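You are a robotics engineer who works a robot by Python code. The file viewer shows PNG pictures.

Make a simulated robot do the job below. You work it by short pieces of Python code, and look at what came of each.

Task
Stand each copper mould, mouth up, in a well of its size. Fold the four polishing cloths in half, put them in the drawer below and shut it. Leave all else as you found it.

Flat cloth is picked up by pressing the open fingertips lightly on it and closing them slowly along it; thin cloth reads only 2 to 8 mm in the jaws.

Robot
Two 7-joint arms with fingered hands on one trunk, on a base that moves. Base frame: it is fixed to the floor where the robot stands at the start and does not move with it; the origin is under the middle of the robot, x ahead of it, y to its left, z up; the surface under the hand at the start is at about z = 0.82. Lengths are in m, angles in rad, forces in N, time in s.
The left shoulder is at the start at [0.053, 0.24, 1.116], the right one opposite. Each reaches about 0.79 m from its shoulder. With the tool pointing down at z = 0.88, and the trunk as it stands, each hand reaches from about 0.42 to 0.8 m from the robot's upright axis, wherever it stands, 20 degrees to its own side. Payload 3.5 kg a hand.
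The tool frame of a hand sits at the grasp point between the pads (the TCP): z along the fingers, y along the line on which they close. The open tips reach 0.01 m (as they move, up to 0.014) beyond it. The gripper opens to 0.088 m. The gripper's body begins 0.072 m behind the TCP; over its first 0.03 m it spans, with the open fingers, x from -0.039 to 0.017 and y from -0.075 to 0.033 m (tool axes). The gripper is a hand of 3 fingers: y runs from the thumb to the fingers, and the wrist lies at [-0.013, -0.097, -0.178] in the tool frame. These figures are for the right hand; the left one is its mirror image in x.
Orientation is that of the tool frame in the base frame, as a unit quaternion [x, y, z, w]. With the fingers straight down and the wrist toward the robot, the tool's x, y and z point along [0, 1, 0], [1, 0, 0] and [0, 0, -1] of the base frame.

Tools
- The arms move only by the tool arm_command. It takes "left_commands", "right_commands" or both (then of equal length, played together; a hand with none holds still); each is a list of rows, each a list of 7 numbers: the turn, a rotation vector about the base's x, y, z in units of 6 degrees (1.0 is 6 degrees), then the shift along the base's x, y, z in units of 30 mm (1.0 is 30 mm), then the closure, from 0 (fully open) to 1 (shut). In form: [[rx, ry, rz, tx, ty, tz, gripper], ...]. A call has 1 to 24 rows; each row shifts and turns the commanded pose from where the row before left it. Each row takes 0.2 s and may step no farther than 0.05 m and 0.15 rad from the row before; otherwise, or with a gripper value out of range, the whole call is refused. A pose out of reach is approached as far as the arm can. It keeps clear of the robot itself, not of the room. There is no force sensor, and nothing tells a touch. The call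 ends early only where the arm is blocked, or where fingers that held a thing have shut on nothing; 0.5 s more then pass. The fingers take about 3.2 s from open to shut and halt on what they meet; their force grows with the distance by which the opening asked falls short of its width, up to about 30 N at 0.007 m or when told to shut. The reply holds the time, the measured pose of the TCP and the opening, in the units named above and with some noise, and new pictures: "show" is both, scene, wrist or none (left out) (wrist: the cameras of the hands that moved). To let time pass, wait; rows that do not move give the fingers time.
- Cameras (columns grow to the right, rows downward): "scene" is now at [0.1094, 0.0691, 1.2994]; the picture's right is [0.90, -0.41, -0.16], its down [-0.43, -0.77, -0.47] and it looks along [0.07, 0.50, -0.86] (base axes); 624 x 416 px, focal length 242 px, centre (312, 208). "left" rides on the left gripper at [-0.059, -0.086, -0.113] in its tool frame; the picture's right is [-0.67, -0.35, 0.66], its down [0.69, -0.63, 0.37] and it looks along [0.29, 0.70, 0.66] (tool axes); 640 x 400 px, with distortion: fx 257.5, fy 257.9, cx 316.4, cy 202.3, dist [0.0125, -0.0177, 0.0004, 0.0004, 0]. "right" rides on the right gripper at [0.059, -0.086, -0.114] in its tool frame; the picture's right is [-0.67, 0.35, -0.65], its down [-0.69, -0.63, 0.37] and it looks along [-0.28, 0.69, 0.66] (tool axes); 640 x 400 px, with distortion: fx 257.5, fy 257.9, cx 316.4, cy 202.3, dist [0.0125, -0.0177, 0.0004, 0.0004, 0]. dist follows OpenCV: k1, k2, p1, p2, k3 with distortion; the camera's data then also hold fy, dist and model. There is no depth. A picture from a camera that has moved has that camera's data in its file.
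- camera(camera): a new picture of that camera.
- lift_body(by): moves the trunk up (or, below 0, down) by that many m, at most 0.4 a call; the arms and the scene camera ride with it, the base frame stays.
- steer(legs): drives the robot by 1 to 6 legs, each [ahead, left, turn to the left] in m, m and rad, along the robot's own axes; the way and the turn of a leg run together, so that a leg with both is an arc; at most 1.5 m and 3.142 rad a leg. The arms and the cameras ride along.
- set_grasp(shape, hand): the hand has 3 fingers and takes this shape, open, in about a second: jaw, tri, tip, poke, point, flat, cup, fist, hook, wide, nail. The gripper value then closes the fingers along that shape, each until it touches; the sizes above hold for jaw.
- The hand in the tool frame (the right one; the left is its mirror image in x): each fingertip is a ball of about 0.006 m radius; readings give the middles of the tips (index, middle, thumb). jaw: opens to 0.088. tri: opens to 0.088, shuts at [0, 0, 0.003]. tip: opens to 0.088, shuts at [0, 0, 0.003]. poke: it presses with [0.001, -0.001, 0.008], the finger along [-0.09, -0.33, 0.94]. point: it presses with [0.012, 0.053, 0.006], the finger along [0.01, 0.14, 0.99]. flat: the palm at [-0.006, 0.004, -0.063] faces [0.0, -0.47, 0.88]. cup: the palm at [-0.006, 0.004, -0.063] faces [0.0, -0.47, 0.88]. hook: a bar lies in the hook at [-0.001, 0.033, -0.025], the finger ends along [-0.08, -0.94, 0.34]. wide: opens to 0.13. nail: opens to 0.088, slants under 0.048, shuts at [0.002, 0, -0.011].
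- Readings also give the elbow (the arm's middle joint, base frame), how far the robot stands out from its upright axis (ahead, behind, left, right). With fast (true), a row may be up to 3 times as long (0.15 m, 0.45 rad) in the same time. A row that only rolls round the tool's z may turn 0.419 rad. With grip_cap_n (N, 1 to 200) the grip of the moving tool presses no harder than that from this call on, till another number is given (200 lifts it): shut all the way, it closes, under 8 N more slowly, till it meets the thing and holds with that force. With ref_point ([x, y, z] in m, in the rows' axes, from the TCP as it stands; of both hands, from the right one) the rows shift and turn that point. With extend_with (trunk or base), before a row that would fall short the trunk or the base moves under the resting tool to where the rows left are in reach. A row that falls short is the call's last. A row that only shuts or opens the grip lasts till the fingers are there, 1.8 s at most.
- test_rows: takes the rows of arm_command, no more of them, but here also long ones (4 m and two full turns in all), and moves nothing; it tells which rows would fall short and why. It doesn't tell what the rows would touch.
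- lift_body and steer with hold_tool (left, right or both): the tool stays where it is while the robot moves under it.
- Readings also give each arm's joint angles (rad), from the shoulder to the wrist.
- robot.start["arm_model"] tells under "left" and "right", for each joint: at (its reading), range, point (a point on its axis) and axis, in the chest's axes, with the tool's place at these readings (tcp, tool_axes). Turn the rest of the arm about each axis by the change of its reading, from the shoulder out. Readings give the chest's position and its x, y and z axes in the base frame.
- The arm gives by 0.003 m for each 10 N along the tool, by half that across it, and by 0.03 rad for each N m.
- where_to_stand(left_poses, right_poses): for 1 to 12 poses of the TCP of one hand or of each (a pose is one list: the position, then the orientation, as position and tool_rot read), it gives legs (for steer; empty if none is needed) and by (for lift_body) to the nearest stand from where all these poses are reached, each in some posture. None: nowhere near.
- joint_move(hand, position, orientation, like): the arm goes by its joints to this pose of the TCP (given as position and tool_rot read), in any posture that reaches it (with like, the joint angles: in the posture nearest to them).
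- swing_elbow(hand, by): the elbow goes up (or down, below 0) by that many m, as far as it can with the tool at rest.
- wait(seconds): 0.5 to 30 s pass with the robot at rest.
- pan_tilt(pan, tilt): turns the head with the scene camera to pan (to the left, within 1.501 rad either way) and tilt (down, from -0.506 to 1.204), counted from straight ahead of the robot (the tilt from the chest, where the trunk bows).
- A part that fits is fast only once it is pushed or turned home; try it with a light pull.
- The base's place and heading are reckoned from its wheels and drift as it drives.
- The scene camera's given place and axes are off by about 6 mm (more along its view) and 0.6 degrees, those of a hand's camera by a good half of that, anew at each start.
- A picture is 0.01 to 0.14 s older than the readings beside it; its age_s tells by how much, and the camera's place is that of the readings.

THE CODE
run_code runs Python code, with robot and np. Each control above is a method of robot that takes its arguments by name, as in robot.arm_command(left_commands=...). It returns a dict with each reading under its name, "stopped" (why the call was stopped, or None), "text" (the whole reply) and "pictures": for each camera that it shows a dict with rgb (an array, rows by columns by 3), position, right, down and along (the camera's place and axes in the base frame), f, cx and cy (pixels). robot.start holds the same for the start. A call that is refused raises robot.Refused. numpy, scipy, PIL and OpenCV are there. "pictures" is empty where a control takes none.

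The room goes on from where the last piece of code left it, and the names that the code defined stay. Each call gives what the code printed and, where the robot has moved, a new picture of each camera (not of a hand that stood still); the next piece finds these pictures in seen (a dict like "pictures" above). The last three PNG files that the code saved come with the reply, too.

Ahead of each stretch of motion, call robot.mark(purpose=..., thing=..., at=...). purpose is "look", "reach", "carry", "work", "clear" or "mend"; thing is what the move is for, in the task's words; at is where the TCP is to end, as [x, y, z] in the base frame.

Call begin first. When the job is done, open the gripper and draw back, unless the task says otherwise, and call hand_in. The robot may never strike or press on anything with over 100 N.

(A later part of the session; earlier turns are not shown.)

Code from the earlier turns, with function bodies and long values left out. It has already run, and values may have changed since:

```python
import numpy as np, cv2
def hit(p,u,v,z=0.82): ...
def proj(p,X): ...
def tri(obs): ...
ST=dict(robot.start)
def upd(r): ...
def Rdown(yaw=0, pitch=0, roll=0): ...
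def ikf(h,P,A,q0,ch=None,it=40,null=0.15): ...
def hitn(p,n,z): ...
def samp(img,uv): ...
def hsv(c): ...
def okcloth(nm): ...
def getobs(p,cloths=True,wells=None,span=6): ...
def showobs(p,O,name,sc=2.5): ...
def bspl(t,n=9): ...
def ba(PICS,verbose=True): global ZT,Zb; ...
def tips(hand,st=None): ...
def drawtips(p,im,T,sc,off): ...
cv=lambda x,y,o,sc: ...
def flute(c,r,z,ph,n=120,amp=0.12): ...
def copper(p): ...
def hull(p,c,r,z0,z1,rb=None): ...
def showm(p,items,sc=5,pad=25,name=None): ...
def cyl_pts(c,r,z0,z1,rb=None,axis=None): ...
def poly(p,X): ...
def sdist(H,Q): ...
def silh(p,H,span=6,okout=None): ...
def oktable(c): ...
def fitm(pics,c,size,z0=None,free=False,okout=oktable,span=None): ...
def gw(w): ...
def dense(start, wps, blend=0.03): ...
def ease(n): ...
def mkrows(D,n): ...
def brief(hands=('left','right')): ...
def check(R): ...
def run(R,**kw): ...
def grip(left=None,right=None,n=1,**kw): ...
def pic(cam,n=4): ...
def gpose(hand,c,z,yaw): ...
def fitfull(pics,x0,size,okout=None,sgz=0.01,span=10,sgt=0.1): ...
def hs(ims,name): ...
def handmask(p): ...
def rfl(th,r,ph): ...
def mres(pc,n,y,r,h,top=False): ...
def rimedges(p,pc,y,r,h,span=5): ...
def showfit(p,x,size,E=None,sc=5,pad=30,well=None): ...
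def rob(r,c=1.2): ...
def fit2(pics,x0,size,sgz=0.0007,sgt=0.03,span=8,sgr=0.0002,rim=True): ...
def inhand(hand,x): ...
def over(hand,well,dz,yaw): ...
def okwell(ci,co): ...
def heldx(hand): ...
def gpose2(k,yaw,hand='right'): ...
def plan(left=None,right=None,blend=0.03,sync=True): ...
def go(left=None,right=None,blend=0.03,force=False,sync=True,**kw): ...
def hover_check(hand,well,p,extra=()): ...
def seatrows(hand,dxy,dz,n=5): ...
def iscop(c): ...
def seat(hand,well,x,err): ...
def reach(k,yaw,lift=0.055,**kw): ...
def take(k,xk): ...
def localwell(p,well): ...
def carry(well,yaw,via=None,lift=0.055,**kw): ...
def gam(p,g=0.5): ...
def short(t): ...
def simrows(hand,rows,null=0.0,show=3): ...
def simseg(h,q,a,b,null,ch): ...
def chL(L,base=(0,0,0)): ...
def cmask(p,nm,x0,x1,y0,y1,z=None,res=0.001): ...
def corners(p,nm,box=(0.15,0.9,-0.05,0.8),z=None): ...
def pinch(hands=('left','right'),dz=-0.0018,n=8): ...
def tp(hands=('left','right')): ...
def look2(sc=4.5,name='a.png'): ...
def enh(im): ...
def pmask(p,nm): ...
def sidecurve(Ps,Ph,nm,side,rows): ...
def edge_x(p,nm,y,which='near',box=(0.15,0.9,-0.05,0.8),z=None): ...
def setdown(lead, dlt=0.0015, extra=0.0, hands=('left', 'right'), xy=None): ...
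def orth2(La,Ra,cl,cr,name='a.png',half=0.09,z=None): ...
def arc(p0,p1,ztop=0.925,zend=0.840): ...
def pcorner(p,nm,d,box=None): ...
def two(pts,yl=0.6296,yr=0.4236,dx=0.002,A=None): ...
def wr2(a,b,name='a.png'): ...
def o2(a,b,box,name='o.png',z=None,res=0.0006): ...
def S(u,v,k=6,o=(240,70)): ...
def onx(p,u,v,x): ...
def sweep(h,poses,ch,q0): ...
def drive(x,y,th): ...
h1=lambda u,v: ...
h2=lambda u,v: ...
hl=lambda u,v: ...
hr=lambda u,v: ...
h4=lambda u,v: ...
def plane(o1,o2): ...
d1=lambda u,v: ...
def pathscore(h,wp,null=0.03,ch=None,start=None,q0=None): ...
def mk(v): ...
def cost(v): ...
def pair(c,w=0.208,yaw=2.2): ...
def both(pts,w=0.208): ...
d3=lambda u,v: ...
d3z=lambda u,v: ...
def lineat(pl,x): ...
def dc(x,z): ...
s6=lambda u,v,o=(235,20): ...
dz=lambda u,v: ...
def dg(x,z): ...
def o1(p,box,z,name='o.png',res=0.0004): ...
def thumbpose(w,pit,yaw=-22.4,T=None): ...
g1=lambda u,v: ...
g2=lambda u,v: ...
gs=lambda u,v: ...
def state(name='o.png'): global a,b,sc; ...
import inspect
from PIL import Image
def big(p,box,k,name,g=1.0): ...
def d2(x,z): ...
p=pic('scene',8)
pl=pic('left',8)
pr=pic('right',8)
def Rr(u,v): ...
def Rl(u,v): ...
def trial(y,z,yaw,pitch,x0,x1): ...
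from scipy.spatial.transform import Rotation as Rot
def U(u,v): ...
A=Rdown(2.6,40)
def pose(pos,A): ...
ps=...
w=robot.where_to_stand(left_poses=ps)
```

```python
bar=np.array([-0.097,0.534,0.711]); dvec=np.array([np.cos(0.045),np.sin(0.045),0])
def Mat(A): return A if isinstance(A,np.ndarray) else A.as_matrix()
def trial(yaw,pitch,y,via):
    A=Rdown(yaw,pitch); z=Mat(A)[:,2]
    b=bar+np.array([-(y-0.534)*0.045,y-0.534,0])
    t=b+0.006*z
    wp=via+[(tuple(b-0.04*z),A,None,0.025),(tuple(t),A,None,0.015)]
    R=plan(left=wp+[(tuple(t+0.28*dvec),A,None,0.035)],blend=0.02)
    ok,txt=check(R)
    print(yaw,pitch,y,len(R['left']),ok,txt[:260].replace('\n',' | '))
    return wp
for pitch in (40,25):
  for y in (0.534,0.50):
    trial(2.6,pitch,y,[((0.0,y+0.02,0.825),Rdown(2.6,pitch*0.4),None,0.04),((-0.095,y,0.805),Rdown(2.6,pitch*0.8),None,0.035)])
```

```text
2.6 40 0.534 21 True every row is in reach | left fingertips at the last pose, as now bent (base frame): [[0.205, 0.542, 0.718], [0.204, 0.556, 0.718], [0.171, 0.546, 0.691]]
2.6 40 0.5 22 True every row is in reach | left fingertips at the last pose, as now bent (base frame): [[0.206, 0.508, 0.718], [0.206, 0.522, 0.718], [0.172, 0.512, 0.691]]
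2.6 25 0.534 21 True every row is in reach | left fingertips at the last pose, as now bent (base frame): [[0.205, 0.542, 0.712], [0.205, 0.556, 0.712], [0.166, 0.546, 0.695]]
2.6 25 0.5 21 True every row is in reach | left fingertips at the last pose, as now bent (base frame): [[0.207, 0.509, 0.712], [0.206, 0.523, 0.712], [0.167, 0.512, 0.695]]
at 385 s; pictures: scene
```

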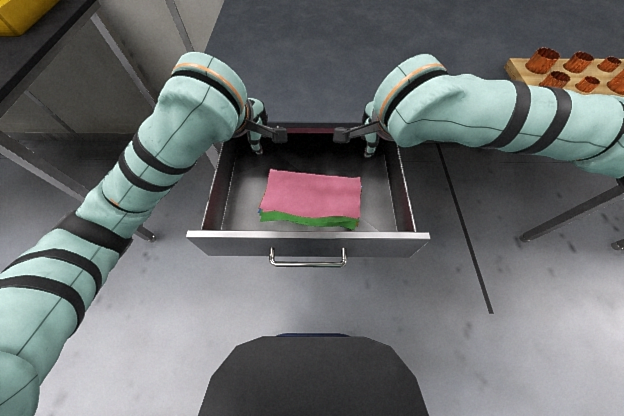

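```python
print(np.round(p['position'],3), ST['stands out'])
for back in (0.02,0.04,0.06,0.09,0.13):
    A=Rdown(2.6,36); z=Mat(A)[:,2]
    wp=[((0.0,0.554,0.825),Rdown(2.6,14),None,0.04),((-0.095,0.534,0.805),Rdown(2.6,28),None,0.035),(tuple(bar-0.035*z),A,None,0.025),(tuple(bar-0.035*z-back*dvec),A,None,0.01)]
    R=plan(left=wp,blend=0.02)
    ok,txt=check(R)
    print(back,len(R['left']),ok,txt[:230].replace('\n',' | '))
wp=[((0.0,0.554,0.825),Rdown(2.6,14),None,0.04),((-0.095,0.534,0.805),Rdown(2.6,28),None,0.035),(tuple(bar-0.035*z),A,None,0.025),(tuple(bar+0.006*z),A,None,0.015)]
R=plan(left=wp+[(tuple(bar+0.006*z+0.28*dvec),A,None,0.035)],blend=0.02)
try:
    out=simrows('left',R['left'],show=1)
except Exception as e: print('e',e)
```

```text
[-0.241  0.516  1.229] [0.6, 0.26, 0.41, 0.45]
0.02 12 True every row is in reach | left fingertips at the last pose, as now bent (base frame): [[-0.119, 0.528, 0.75], [-0.12, 0.542, 0.75], [-0.155, 0.532, 0.725]]
0.04 14 True every row is in reach | left fingertips at the last pose, as now bent (base frame): [[-0.139, 0.527, 0.75], [-0.14, 0.541, 0.75], [-0.175, 0.531, 0.725]]
0.06 16 False left hand would fall short: row 15, 16 (row 15: the arm would meet the robot's body; short by 0.008 m and 0.0 rad; the last pose is in reach with the trunk moved by 0.05 m; with extend_with the robot looks for a place from which t
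0.09 19 False left hand would fall short: row 15, 16, 17, 18, 19 (row 15: the arm would meet the robot's body; short by 0.01 m and 0.0 rad; no clear posture reaches the last pose from here; it does with the base -0.071 m ahead and 0.071 to the 
0.13 23 False left hand would fall short: row 14, 15, 16, 17, 18, 19, 20, 21, 22, 23 (row 14: the arm would meet the robot's body; short by 0.005 m and 0.0 rad; no clear posture reaches the last pose from here; it does with the base -0.1 m ahea
0 [0.074 0.625 0.87 ] q [ 1.02  0.54 -0.54  2.13  1.29 -2.4   1.85] m 0.39 e 0.0 sh [-0.356  0.746  1.051] elb [-0.134  0.853  0.876]
1 [0.048 0.601 0.854] q [ 0.98  0.49 -0.65  2.21  1.19 -2.45  1.96] m 0.31 e 0.0 sh [-0.356  0.746  1.051] elb [-0.142  0.84   0.859]
2 [0.023 0.576 0.839] q [ 0.95  0.43 -0.76  2.26  1.07 -2.52  2.06] m 0.25 e 0.0 sh [-0.357  0.746  1.05 ] elb [-0.152  0.823  0.842]
3 [-0.004  0.555  0.825] q [ 0.9   0.36 -0.89  2.3   0.95 -2.59  2.15] m 0.22 e 0.0 sh [-0.358  0.746  1.05 ] elb [-0.165  0.806  0.825]
4 [-0.036  0.546  0.817] q [ 0.84  0.34 -1.03  2.36  0.81 -2.66  2.23] m 0.15 e 0.0 sh [-0.359  0.747  1.049] elb [-0.182  0.801  0.81 ]
5 [-0.068  0.54   0.811] q [ 0.79  0.31 -1.19  2.4   0.65 -2.73  2.31] m 0.11 e 0.0 sh [-0.36   0.747  1.048] elb [-0.2    0.796  0.796]
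6 [-0.095  0.534  0.798] q [ 0.76  0.31 -1.36  2.4   0.5  -2.76  2.39] m 0.1 e 0.0 sh [-0.36   0.747  1.048] elb [-0.213  0.796  0.789]
7 [-0.105  0.534  0.776] q [ 0.77  0.34 -1.48  2.34  0.4  -2.73  2.48] m 0.13 e 0.0 sh [-0.36   0.747  1.048] elb [-0.212  0.804  0.79 ]
8 [-0.112  0.533  0.753] q [ 0.78  0.36 -1.58  2.28  0.31 -2.7   2.56] m 0.16 e 0.0 sh [-0.36   0.747  1.048] elb [-0.213  0.808  0.791]
9 [-0.111  0.533  0.734] q [ 0.8   0.37 -1.64  2.21  0.27 -2.66  2.62] m 0.2 e 0.0 sh [-0.36   0.747  1.049] elb [-0.209  0.811  0.794]
10 [-0.104  0.534  0.721] q [ 0.82  0.38 -1.66  2.17  0.27 -2.62  2.64] m 0.24 e 0.0 sh [-0.359  0.747  1.049] elb [-0.203  0.812  0.798]
11 [-0.094  0.534  0.712] q [ 0.85  0.39 -1.66  2.13  0.27 -2.57  2.66] m 0.29 e 0.0 sh [-0.359  0.747  1.049] elb [-0.194  0.813  0.804]
12 [-0.065  0.535  0.706] q [ 0.93  0.41 -1.66  2.08  0.3  -2.48  2.66] m 0.34 e 0.0 sh [-0.357  0.746  1.05 ] elb [-0.173  0.816  0.821]
13 [-0.032  0.537  0.706] q [ 1.02  0.44 -1.65  2.03  0.34 -2.38  2.66] m 0.34 e 0.0 sh [-0.356  0.746  1.051] elb [-0.15   0.817  0.841]
14 [0.002 0.538 0.706] q [ 1.11  0.46 -1.65  1.97  0.37 -2.27  2.65] m 0.35 e 0.0 sh [-0.355  0.746  1.052] elb [-0.13   0.817  0.863]
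15 [0.035 0.54  0.706] q [ 1.2   0.47 -1.66  1.9   0.38 -2.15  2.64] m 0.36 e 0.0 sh [-0.354  0.745  1.054] elb [-0.113  0.815  0.884]
16 [0.069 0.541 0.706] q [ 1.28  0.48 -1.68  1.82  0.39 -2.02  2.62] m 0.38 e 0.0 sh [-0.353  0.745  1.055] elb [-0.099  0.811  0.904]
17 [0.102 0.543 0.706] q [ 1.34  0.48 -1.7   1.72  0.38 -1.89  2.6 ] m 0.4 e 0.0 sh [-0.352  0.744  1.056] elb [-0.088  0.804  0.921]
18 [0.136 0.544 0.706] q [ 1.4   0.46 -1.72  1.62  0.37 -1.75  2.57] m 0.43 e 0.0 sh [-0.352  0.744  1.057] elb [-0.079  0.796  0.935]
19 [0.169 0.546 0.706] q [ 1.45  0.44 -1.74  1.49  0.36 -1.61  2.55] m 0.46 e 0.0 sh [-0.351  0.744  1.058] elb [-0.073  0.786  0.946]
20 [0.186 0.547 0.706] q [ 1.47  0.43 -1.76  1.42  0.35 -1.54  2.53] m 0.47 e 0.0 sh [-0.351  0.744  1.058] elb [-0.07   0.78   0.951]
at 385 s; pictures: scene
```

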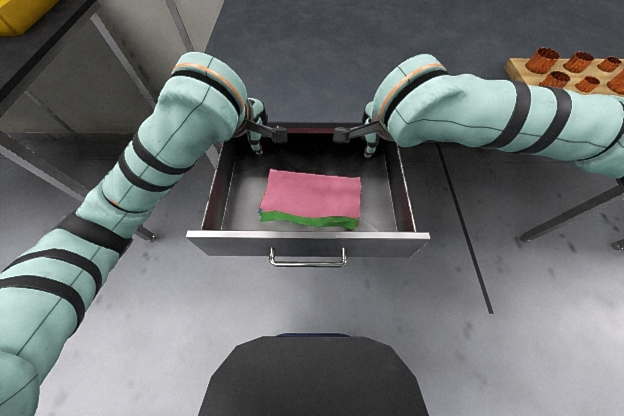

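```python
print(ST['left_elbow'])
sh=np.array([-0.358,0.746,1.05])
def boxd(P):
    # panel in drawer frame
    c,s=np.cos(0.045),np.sin(0.045)
    q=P-np.array([-0.061,0.535,0]); x=q[0]*c+q[1]*s; y=-q[0]*s+q[1]*c
    dx=max(0-x,0,x-0.35); dy=max(abs(y)-0.248,0); dz=max(P[2]-0.773,0,0.648-P[2])
    return np.sqrt(dx*dx+dy*dy+dz*dz)
for tcp,pit,el in [((0.023,0.576,0.839),11,(-0.152,0.823,0.842)),((-0.004,0.555,0.825),14,(-0.165,0.806,0.825)),((-0.036,0.546,0.817),19,(-0.182,0.801,0.81)),((-0.095,0.534,0.798),29,(-0.213,0.796,0.789)),((-0.094,0.534,0.712),36,(-0.194,0.813,0.804))]:
    M=Mat(Rdown(2.6,pit)); w=np.array(tcp)+M@np.array([0.013,-0.097,-0.178]); el=np.array(el)
    ax=(w-sh)/np.linalg.norm(w-sh)
    o=[]
    for a in (-30,-15,0,15,30):
        e=sh+Rot.from_rotvec(ax*np.radians(a)).apply(el-sh)
        o.append((round(min(boxd(e+(w-e)*t) for t in np.linspace(0,1,11)),3),round(e[1],2)))
    print(tcp,o)
```

```text
[-0.129, 0.859, 0.887]
(0.023, 0.576, 0.839) [(np.float64(0.14), np.float64(0.73)), (np.float64(0.118), np.float64(0.78)), (np.float64(0.113), np.float64(0.82)), (np.float64(0.145), np.float64(0.85)), (np.float64(0.192), np.float64(0.87))]
(-0.004, 0.555, 0.825) [(np.float64(0.161), np.float64(0.73)), (np.float64(0.135), np.float64(0.77)), (np.float64(0.109), np.float64(0.81)), (np.float64(0.124), np.float64(0.83)), (np.float64(0.169), np.float64(0.84))]
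(-0.036, 0.546, 0.817) [(np.float64(0.189), np.float64(0.74)), (np.float64(0.159), np.float64(0.77)), (np.float64(0.117), np.float64(0.8)), (np.float64(0.112), np.float64(0.82)), (np.float64(0.149), np.float64(0.82))]
(-0.095, 0.534, 0.798) [(np.float64(0.24), np.float64(0.77)), (np.float64(0.203), np.float64(0.79)), (np.float64(0.142), np.float64(0.8)), (np.float64(0.102), np.float64(0.79)), (np.float64(0.112), np.float64(0.78))]
(-0.094, 0.534, 0.712) [(np.float64(0.218), np.float64(0.82)), (np.float64(0.182), np.float64(0.82)), (np.float64(0.129), np.float64(0.81)), (np.float64(0.099), np.float64(0.79)), (np.float64(0.111), np.float64(0.76))]
at 385 s; pictures: none, as the robot has not moved
```

```python
A=Rdown(2.6,38); z=Mat(A)[:,2]
robot.mark(purpose="reach", thing="drawer", at=[float(v) for v in np.round(bar+0.006*z,4)])
wl=[((0.0,0.556,0.83),Rdown(2.6,14),None,0.04),((-0.10,0.534,0.808),Rdown(2.6,29),None,0.035),(tuple(bar-0.038*z),A,None,0.025)]
wr=[((0.08,0.36,0.895),Rdown(2,5),0.4,0.03),((0.07,0.30,0.905),Rdown(2,8),0.15,0.03),((0.065,0.27,0.91),Rdown(2,10),0.0,0.03)]
R=plan(left=wl,right=wr,blend=0.025)
ok,txt=check(R); print(ok,txt[:300])
if ok:
    r=go(left=wl,right=wr,blend=0.025)
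    print(ST['left_elbow'])
    pl=pic('left',4); p=pic('scene',4)
    from PIL import ImageDraw
    im=Image.fromarray(((pl['rgb']/255.)**0.7*255).astype(np.uint8)).resize((1280,800),Image.BICUBIC)
    d=ImageDraw.Draw(im)
    for yy in np.linspace(0.47,0.60,14):
        P=bar+np.array([-(yy-0.534)*0.045,yy-0.534,0]); u,v=np.ravel(proj(pl,P))[:2]
        d.ellipse((2*u-3+0.5,2*v-3+0.5,2*u+3+0.5,2*v+3+0.5),fill=(255,0,0))
    im.save('a.png')
```

```text
True every row is in reach
left fingertips at the last pose, as now bent (base frame): [[-0.102, 0.529, 0.752], [-0.103, 0.543, 0.752], [-0.137, 0.532, 0.726]]
right fingertips at the last pose, as now bent (base frame): [[0.085, 0.276, 0.911], [0.086, 0.262, 0.911], [0.043, 0.269, 0.904]]
10 rows
left [-0.1217, 0.5321, 0.7418] yaw 2.1 z [ 0.617  0.031 -0.786] w 0.0316 q [ 0.65  0.35 -1.58  2.22 -0.06 -2.47  2.33]
right [0.0646, 0.2697, 0.9105] yaw 2.1 z [ 0.176  0.007 -0.984] w 0.0822 q [ 1.14  1.61 -0.8   2.4   1.28 -1.42  1.72]
t 387.4 chest [-0.3981, 0.5065, 1.0549] [0.261 0.014 0.965] base [-0.4502, 0.5057, 0.056]
[-0.251, 0.814, 0.774]
at 387 s; pictures: scene, right, left, a.png
```

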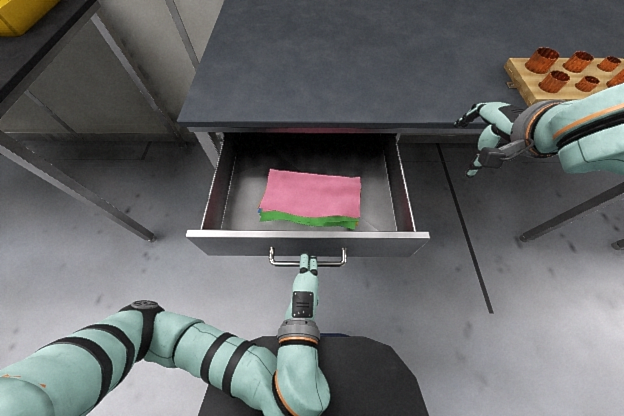

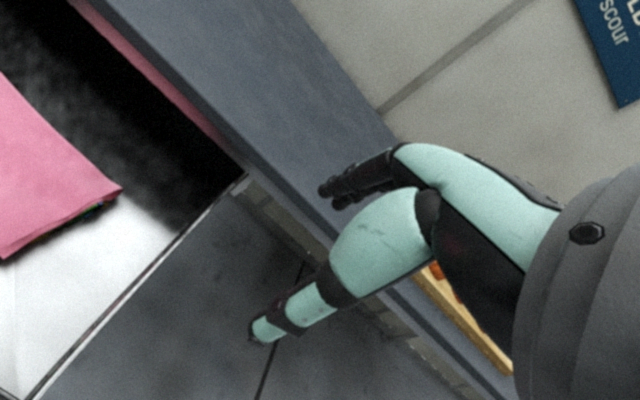

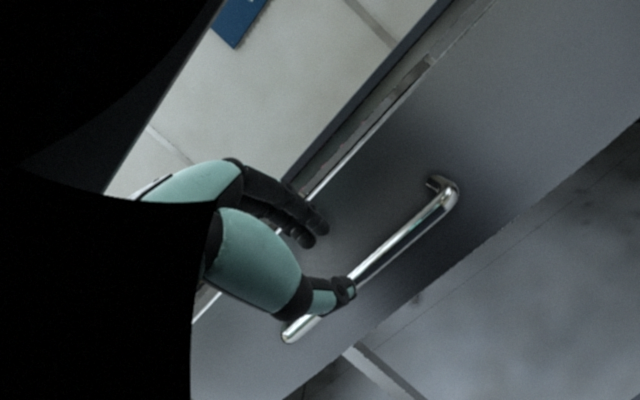

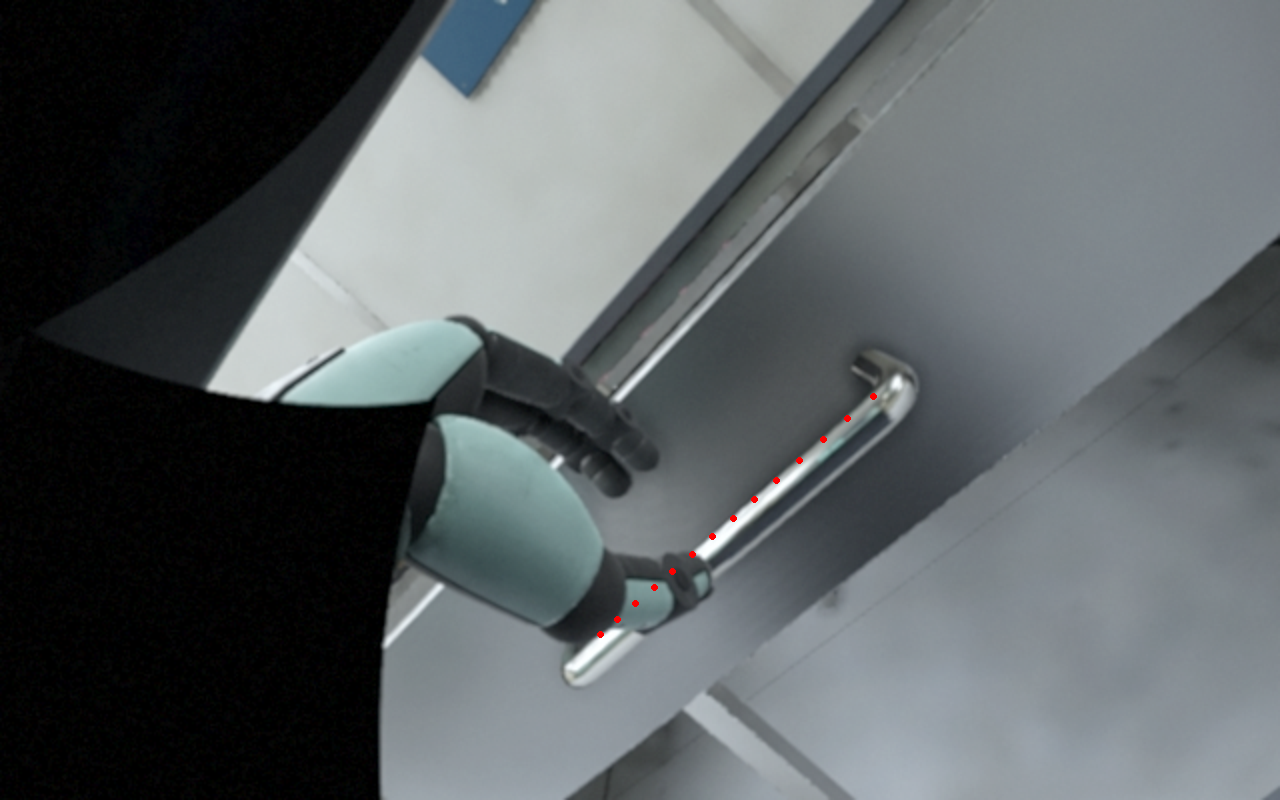

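```python
print(np.round(pl['position'],3))
big(pl,(330,150,480,310),6,'a.png',0.7)
big(p,(255,220,365,290),10,'b.png',0.7)
for (u,v) in [(740/2,533/2),(850/2,437/2)]:
    print([np.round(onx(pl,u,v,x),4).tolist() for x in (-0.1,-0.095,-0.09,-0.085)])
print('postR',tri([(p,343.2,248.3),(pl,864/2,366/2)]))
```

```text
[-0.257  0.469  0.778]
[[-0.1, 0.531, 0.7066], [-0.095, 0.533, 0.7044], [-0.09, 0.535, 0.7021], [-0.085, 0.5369, 0.6999]]
[[-0.1, 0.4831, 0.708], [-0.095, 0.4836, 0.7058], [-0.09, 0.484, 0.7036], [-0.085, 0.4845, 0.7014]]
postR (array([-0.053 ,  0.4602,  0.706 ]), [array([-2.,  0.]), array([ 4.2, -4.7])])
at 387 s; pictures: a.png, b.png
```

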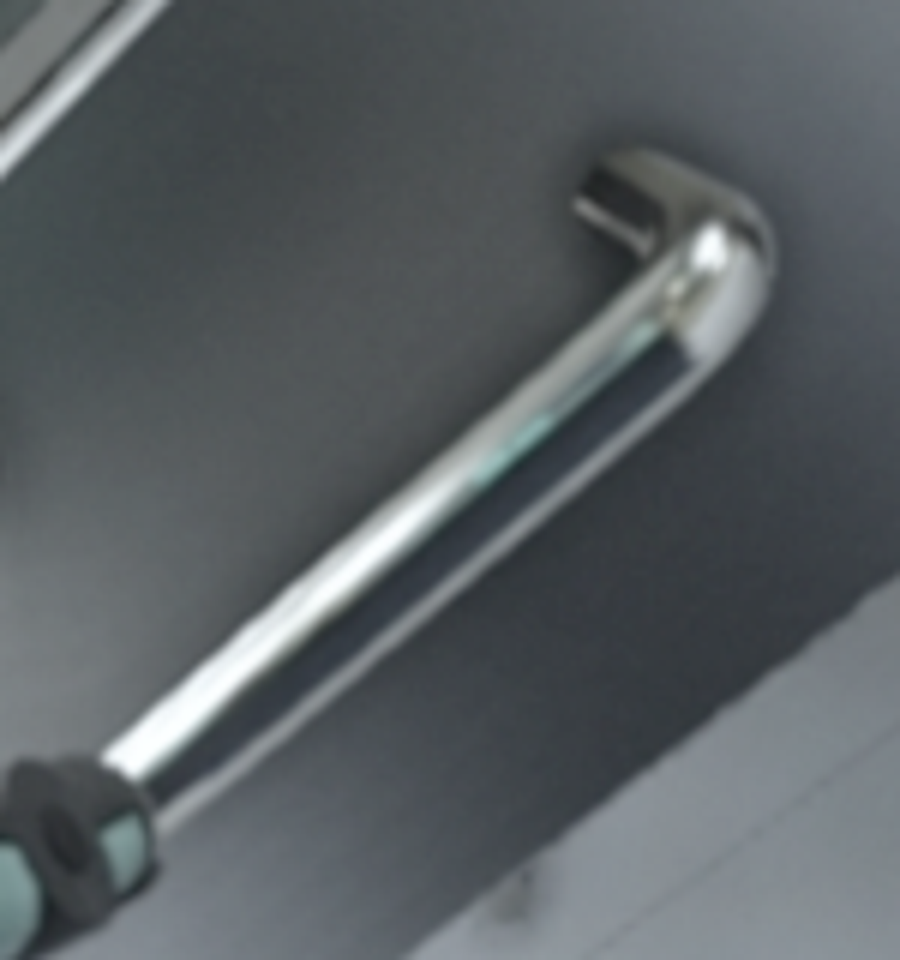

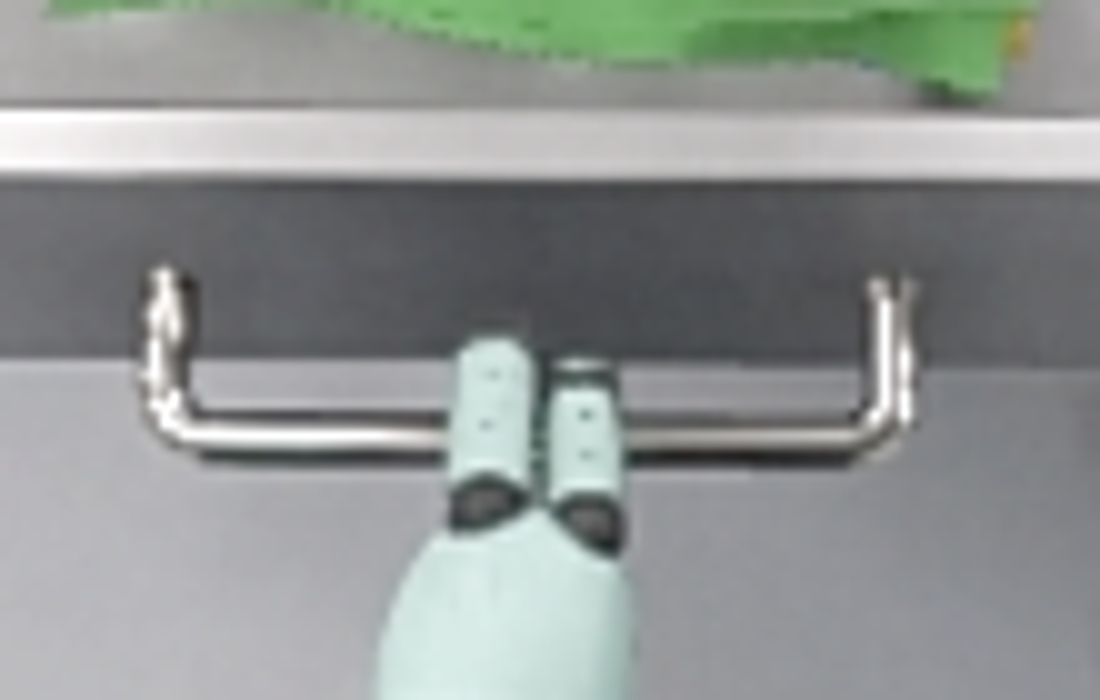

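```python
bar=np.array([-0.095,0.534,0.709])
t=bar+0.006*z
robot.mark(purpose="reach", thing="drawer", at=[float(v) for v in np.round(t,4)])
r=go(left=[(tuple(t),A,None,0.015)])
r=grip(left=1.0)
pl=pic('left',4); p=pic('scene',4)
big(pl,(220,120,480,360),4,'a.png',0.7)
def U(u,v): return (u,v)
```

```text
5 rows
left [-0.0921, 0.5339, 0.7042] yaw 2.5 z [ 0.613  0.024 -0.79 ] w 0.0314 q [ 0.72  0.39 -1.58  2.09 -0.04 -2.33  2.41]
t 388.8 chest [-0.3988, 0.5064, 1.0553] [0.26  0.014 0.966] base [-0.4503, 0.5056, 0.056]
left width 0.0021 [[-0.0052, 0.0007, 0.0005], [0.0098, -0.0022, -0.0007], [-0.0005, -0.0051, 0.0011]]
at 391 s; pictures: scene, left, a.png
```

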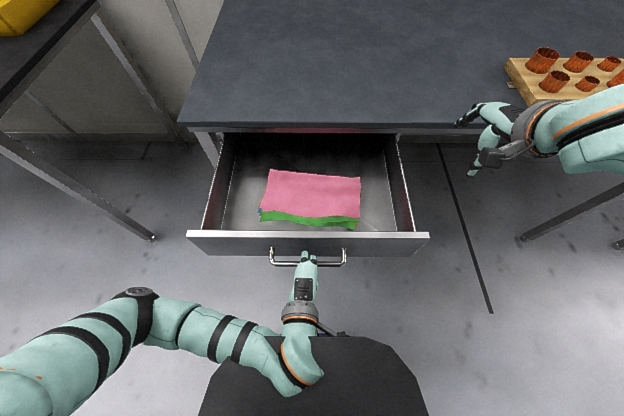

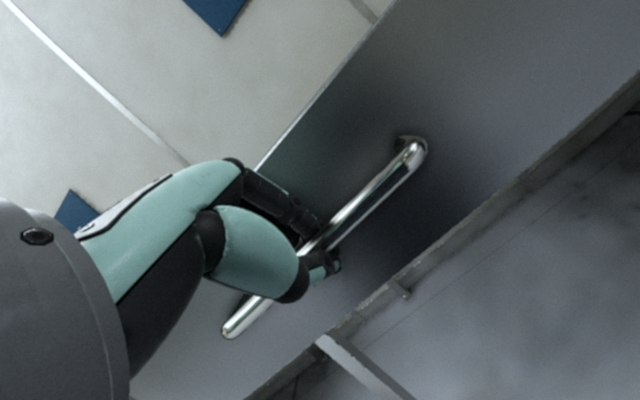

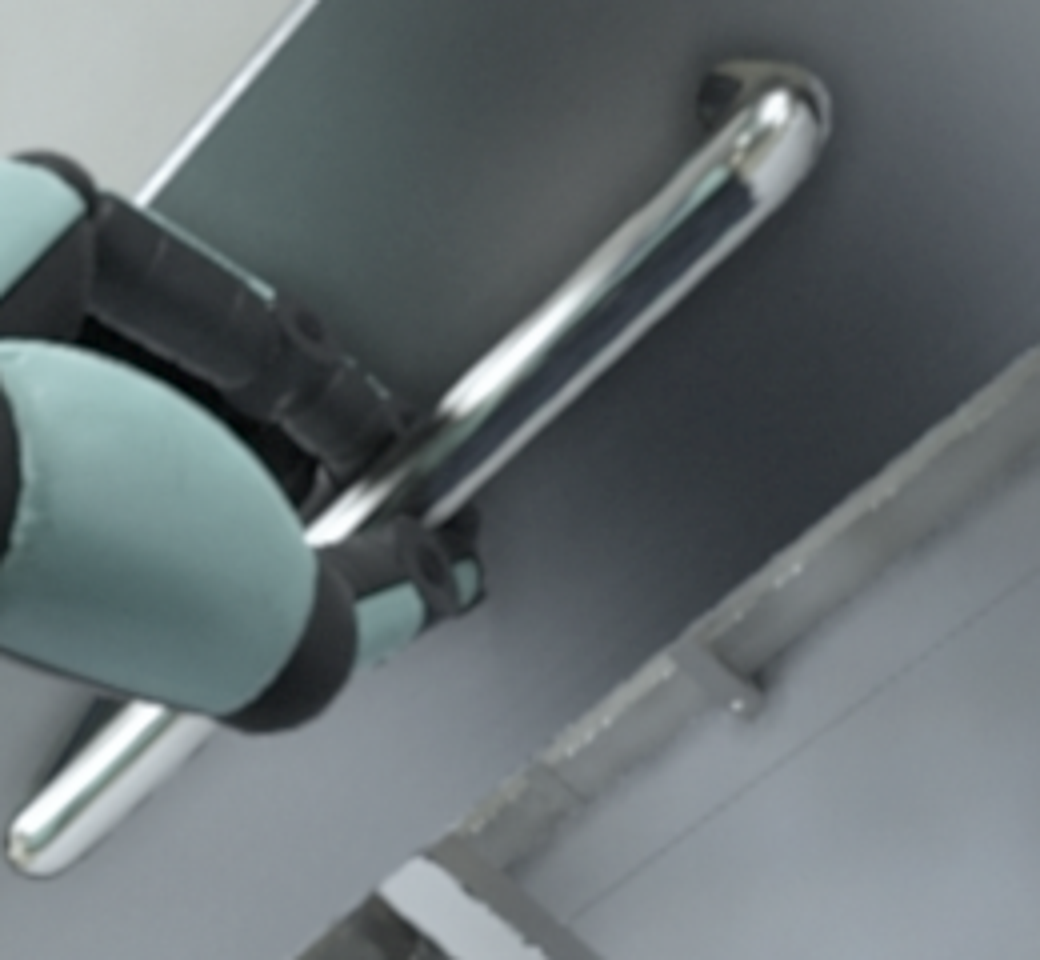

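```python
print(ST['left_position'])
t0=np.array(t)
robot.mark(purpose="work", thing="drawer", at=[float(v) for v in np.round(t0+0.28*dvec,4)])
steps=[0.006,0.013,0.02,0.026,0.028,0.028,0.028,0.028,0.028,0.024,0.018,0.012,0.006]
print(sum(steps))
rows=[[0,0,0,*(dvec*s/0.03).tolist(),1.0] for s in steps]
tr=robot.test_rows(left_commands=rows); print(tr['text'][:200])
if 'every row is in reach' in tr['text']:
    r=robot.arm_command(left_commands=rows,show='both')
    upd(r)
    print(r['stopped'],r['left_position'],r['left_grip_width'],r['left_fingertips'],r['left_elbow'])
    print(t0+sum(steps)*dvec)
    pl=pic('left',4); p=pic('scene',4)
    big(p,(170,90,450,200),5,'a.png',0.7)
```

```text
[-0.091, 0.5345, 0.7005]
0.265
every row is in reach
left fingertips at the last pose, as now bent (base frame): [[0.176, 0.542, 0.704], [0.173, 0.556, 0.703], [0.171, 0.547, 0.7]]
None [0.1755, 0.5479, 0.7012] 0.001 [[-0.0053, 0.0001, 0.0008], [0.0069, -0.0024, 0.0007], [-0.0005, -0.0051, 0.0011]] [-0.101, 0.802, 0.899]
[0.1734 0.5461 0.7043]
at 394 s; pictures: scene, left, a.png
```

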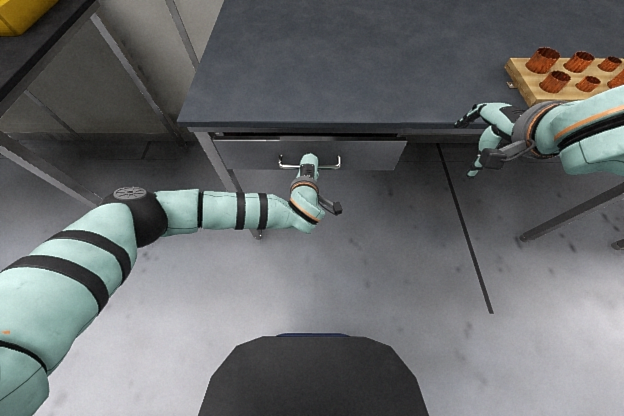

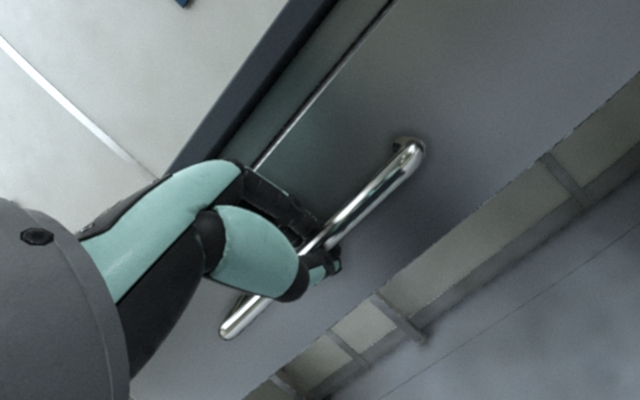

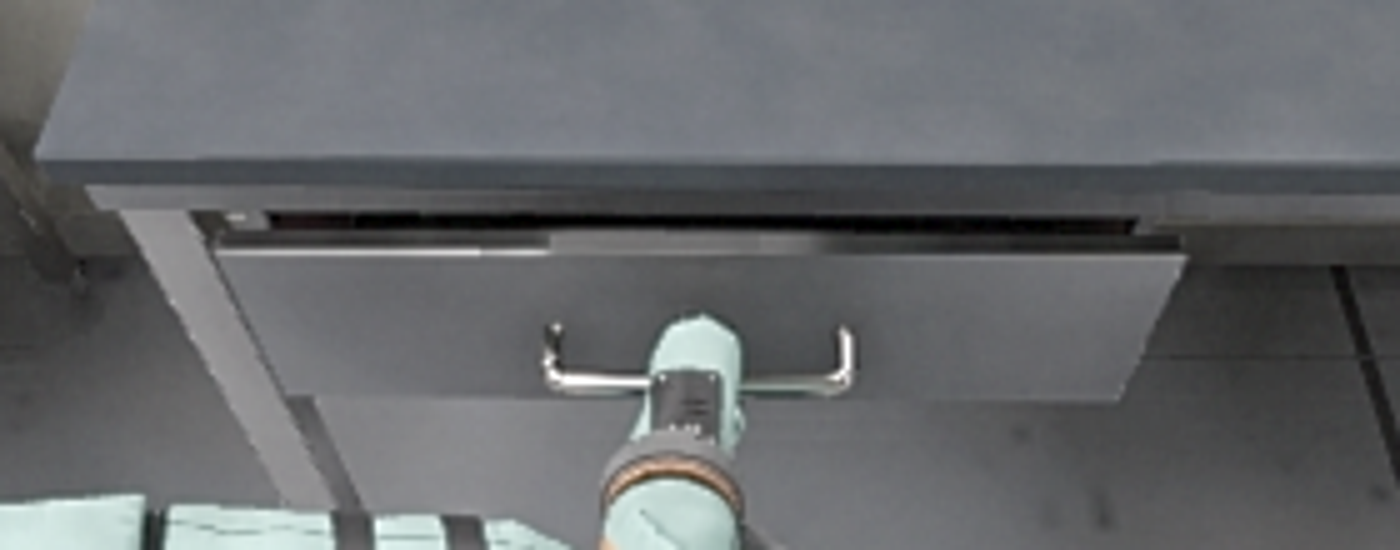

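```python
def U(u,v): return (170+u/5-0.4,90+v/5-0.4)
def meas(p):
    pass
print('front top edge',np.round(hit(p,*U(217,252),0.773),4),np.round(hit(p,*U(1186,256),0.773),4),'back',np.round(hit(p,*U(700,231),0.773),4),'apron bottom',np.round(hit(p,*U(700,214),0.773),4),'table',np.round(hit(p,*U(700,162),0.8214),4))
p0=p; pl0=pl; pos0=np.array(r['left_position'])
rows=[[0,0,0,*(dvec*s/0.03).tolist(),1.0] for s in (0.005,0.005,0.004,0.002)]
r=robot.arm_command(left_commands=rows,show='both'); upd(r)
print(r['stopped'],r['left_position'],r['left_grip_width'],r['left_fingertips'],np.array(r['left_position'])-pos0)
pl=pic('left',4); p=pic('scene',6)
big(p,(170,90,450,200),5,'a.png',0.7)
big(pl,(160,0,480,240),4,'b.png',0.7)
```

```text
front top edge [0.194  0.7929 0.773 ] [0.2192 0.3013 0.773 ] back [0.2226 0.5486 0.773 ] apron bottom [0.2346 0.5493 0.773 ] table [0.2184 0.5479 0.8214]
None [0.1908, 0.5486, 0.7013] 0.001 [[-0.0053, 0.0001, 0.0008], [0.0069, -0.0024, 0.0007], [-0.0005, -0.0051, 0.0011]] [0.0153 0.0007 0.0001]
at 395 s; pictures: scene, left, a.png, b.png
```

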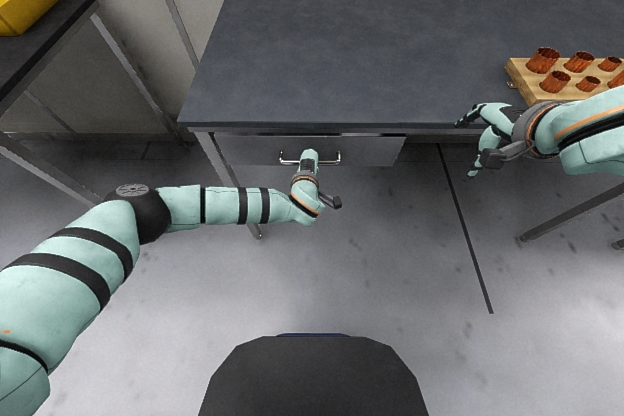

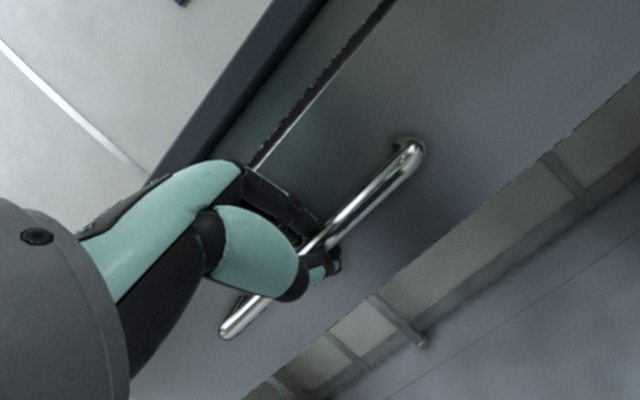

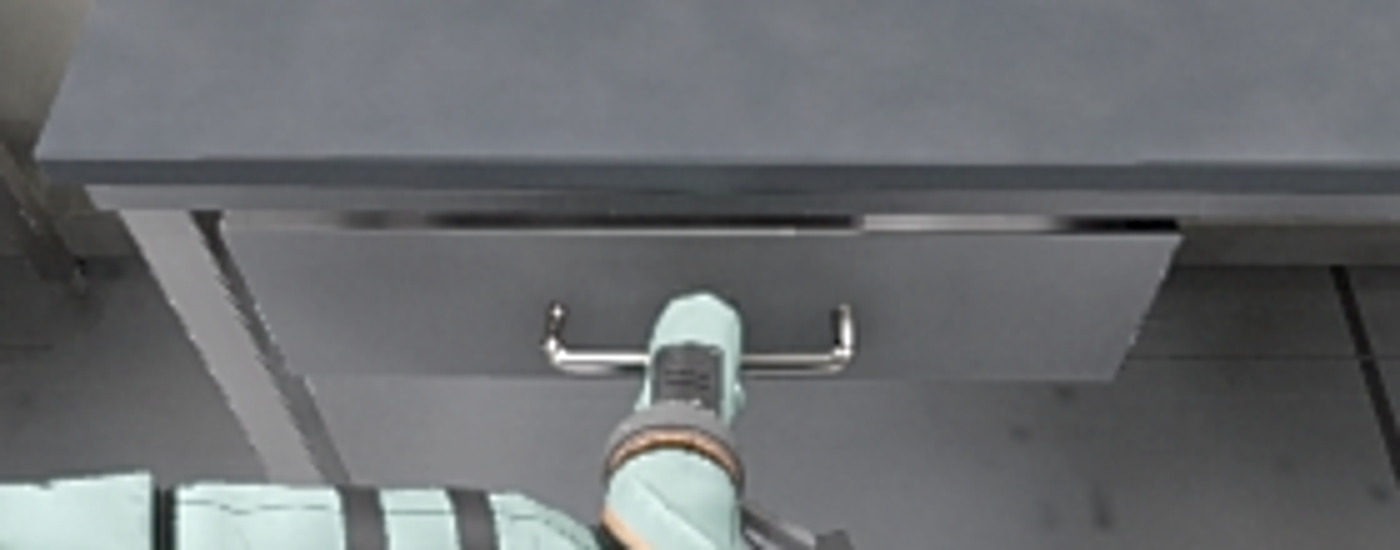

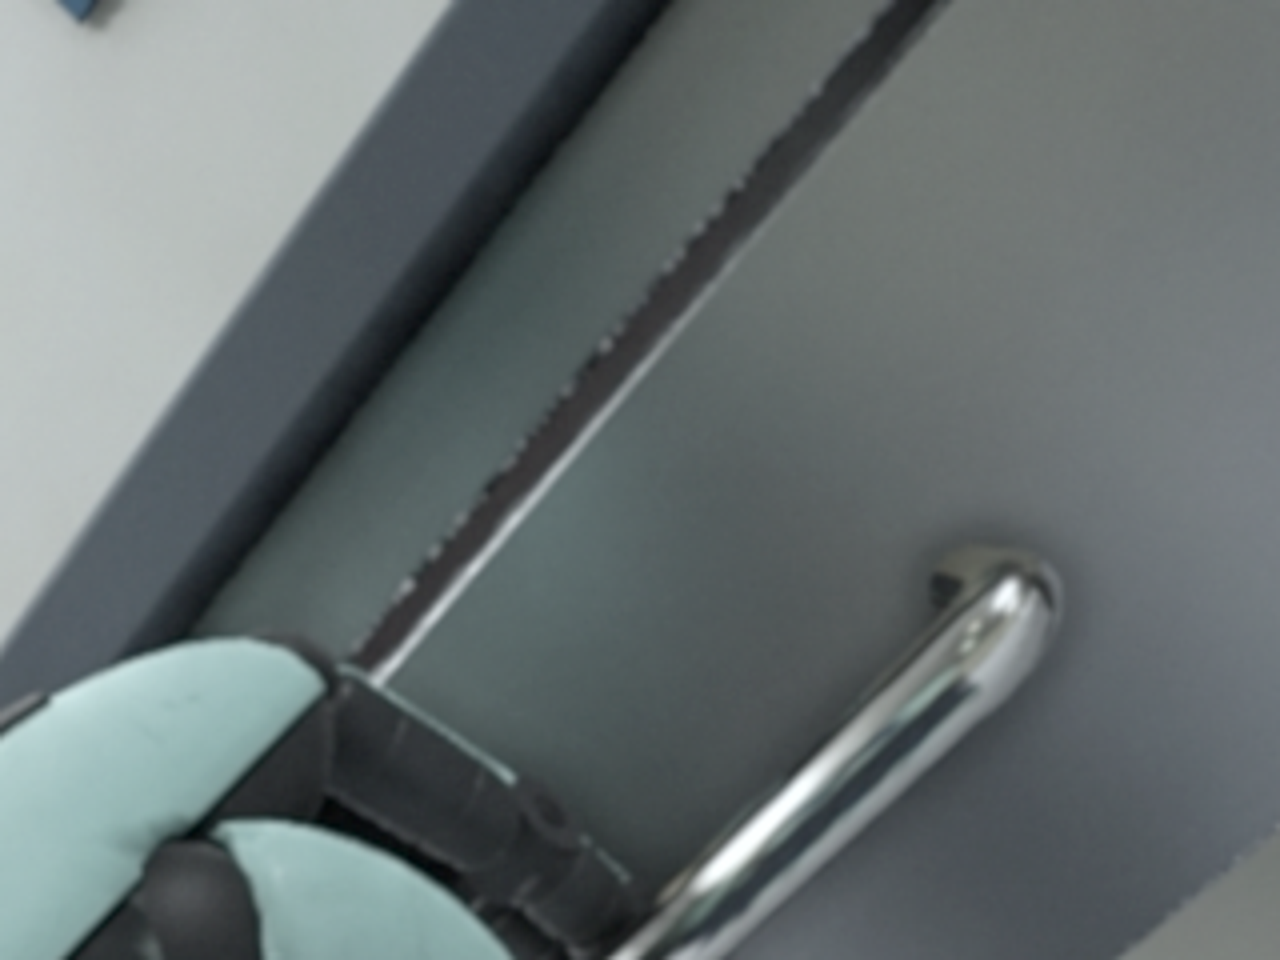

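```python
p1=p; pl1=pl; pos1=np.array(r['left_position']); q1=np.array(r['left_tool_rot'])
rows=[[0,0,0,*(dvec*s/0.03).tolist(),1.0] for s in (0.002,0.002)]
r=robot.arm_command(left_commands=rows,show='both'); upd(r)
print(r['stopped'],r['left_position'],r['left_grip_width'],r['left_fingertips'],np.array(r['left_position'])-pos1, (Rot.from_quat(r['left_tool_rot'])*Rot.from_quat(q1).inv()).as_rotvec())
pl=pic('left',4); p=pic('scene',6)
big(p,(170,90,450,200),5,'a.png',0.7)
for q in (p0,p1,p):
    g=q['rgb'].astype(float).mean(2)
    print(np.round(g[130:146,235:275].mean(1)).astype(int), np.round(g[160:173,350:385].mean(1)).astype(int))
```

```text
None [0.1928, 0.5478, 0.701] 0.0006 [[-0.0046, -0.0019, 0.0014], [0.0072, -0.0028, 0.0004], [-0.0005, -0.0051, 0.0011]] [ 0.002  -0.0008 -0.0003] [ 0.0005  0.0005 -0.0014]
[ 56  60  28   2   2   6  37  35  27  65 180  86  70  74  74  73] [68 68 68 68 68 67 67 66 67 69 58 54 56]
[59 61 46 36 35 49 89 75 74 74 74 73 72 72 72 72] [68 67 67 66 67 69 59 56 57 58 58 59 59]
[61 61 60 57 57 69 79 75 74 74 73 73 72 72 72 71] [67 67 66 66 67 69 57 56 56 57 57 58 59]
at 396 s; pictures: scene, a.png
```

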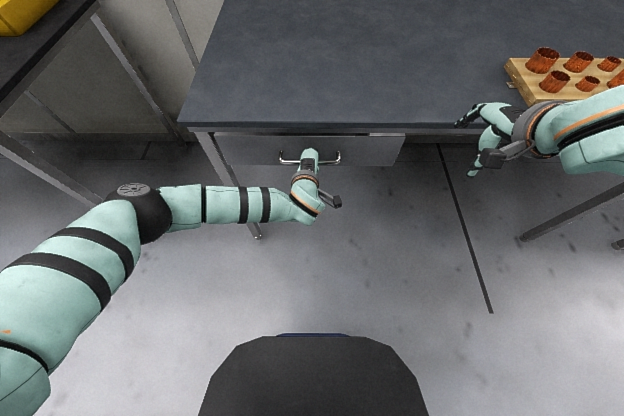

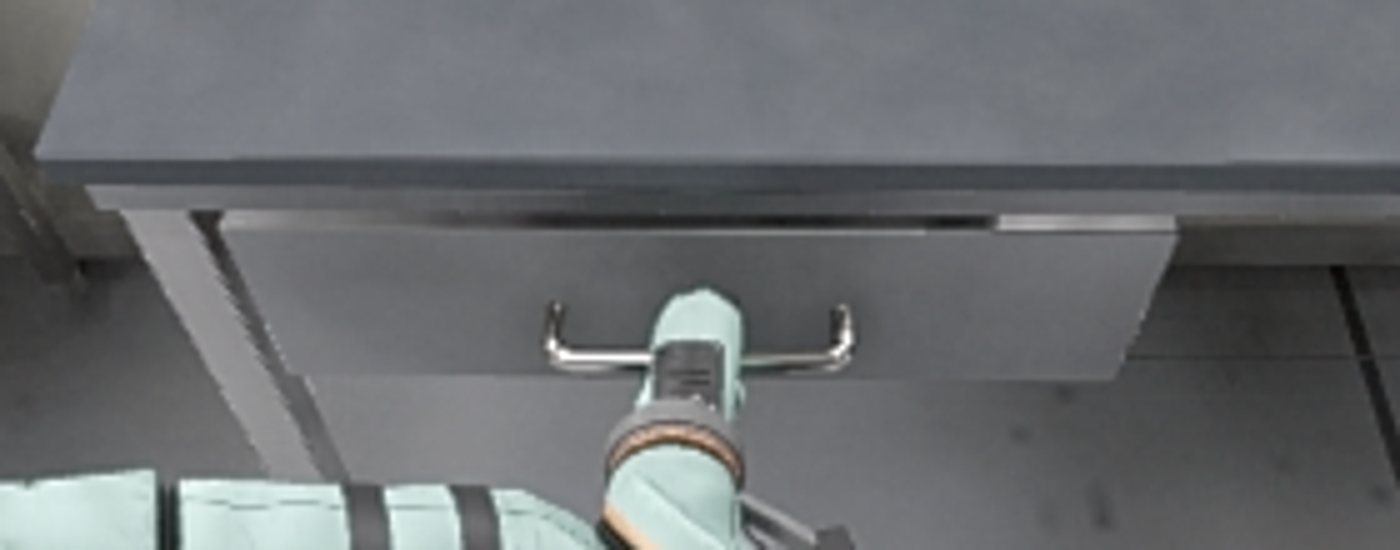

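```python
robot.mark(purpose="clear", thing="drawer", at=[0.07,0.68,0.86])
g=gw(0.031)
rows=[[0,0,0,*(-dvec*0.004/0.03).tolist(),g],[0,0,0,0,0,0,g]]
r=robot.arm_command(left_commands=rows); upd(r)
print(r['stopped'],r['left_position'],r['left_grip_width'],r['left_fingertips'])
if r['left_grip_width']>0.026:
    c=np.array(r['left_position'])
    wl=[(tuple(c-0.05*z),A,g,0.015),((0.11,0.59,0.79),Rdown(2.6,30),0.3,0.03),((0.07,0.68,0.85),Rdown(2.6,15),0.0,0.03)]
    ok,txt=check(plan(left=wl,blend=0.02)); print(ok,txt[:200])
    if ok:
        go(left=wl,blend=0.02)
        p=pic('scene',6)
        big(p,(170,90,450,200),5,'a.png',0.7)
```

```text
None [0.1894, 0.5476, 0.7039] 0.0314 [[-0.005, 0.0213, 0.0031], [0.0091, 0.0202, 0.0021], [-0.0006, -0.0229, 0.002]]
True every row is in reach
left fingertips at the last pose, as now bent (base frame): [[0.092, 0.676, 0.853], [0.091, 0.69, 0.852], [0.049, 0.679, 0.842]]
11 rows
left [0.0706, 0.6809, 0.85] yaw 2.6 z [ 0.259  0.01  -0.966] w 0.0879 q [ 1.31  1.12 -1.14  2.3   1.   -1.75  2.06]
t 400.8 chest [-0.3973, 0.5072, 1.0546] [0.262 0.015 0.965] base [-0.4502, 0.5057, 0.056]
at 401 s; pictures: scene, left, a.png
```

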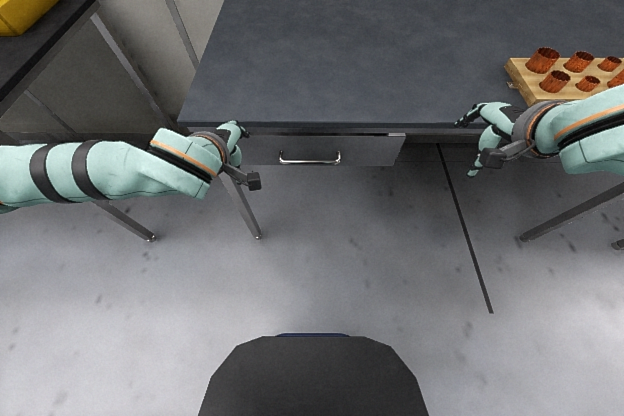

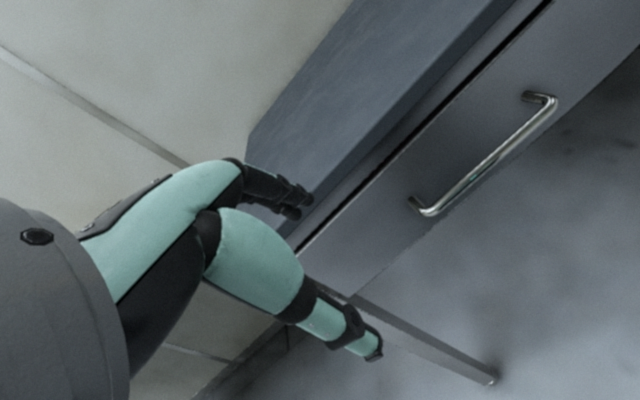

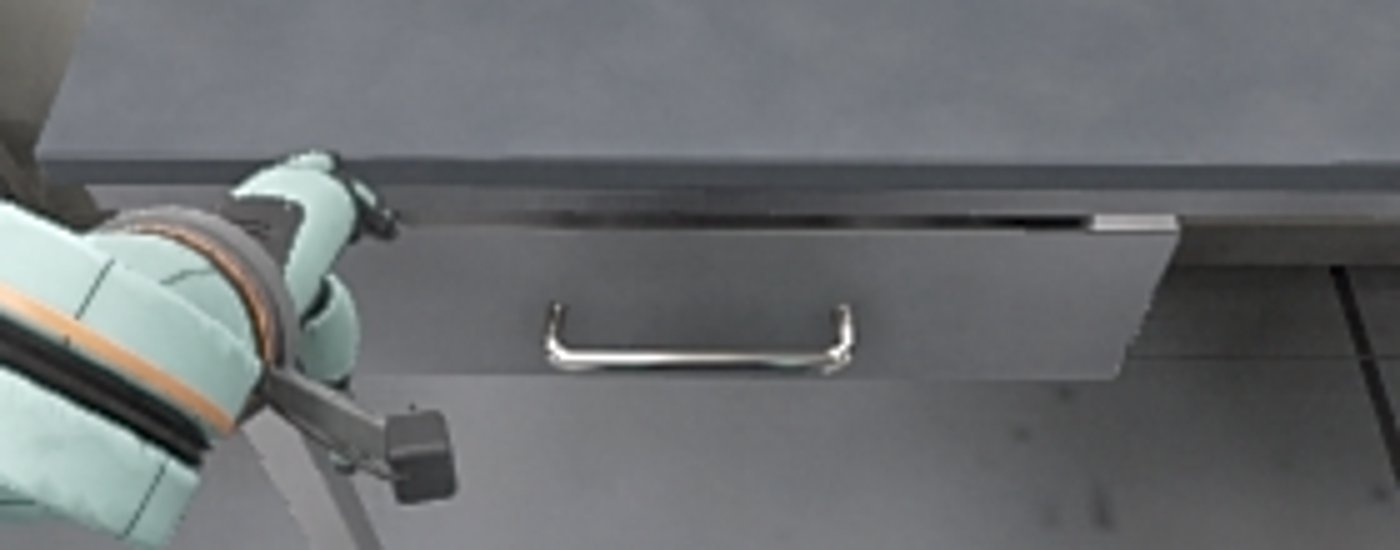

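Request:
hand_in()

```text
Handed in.
```

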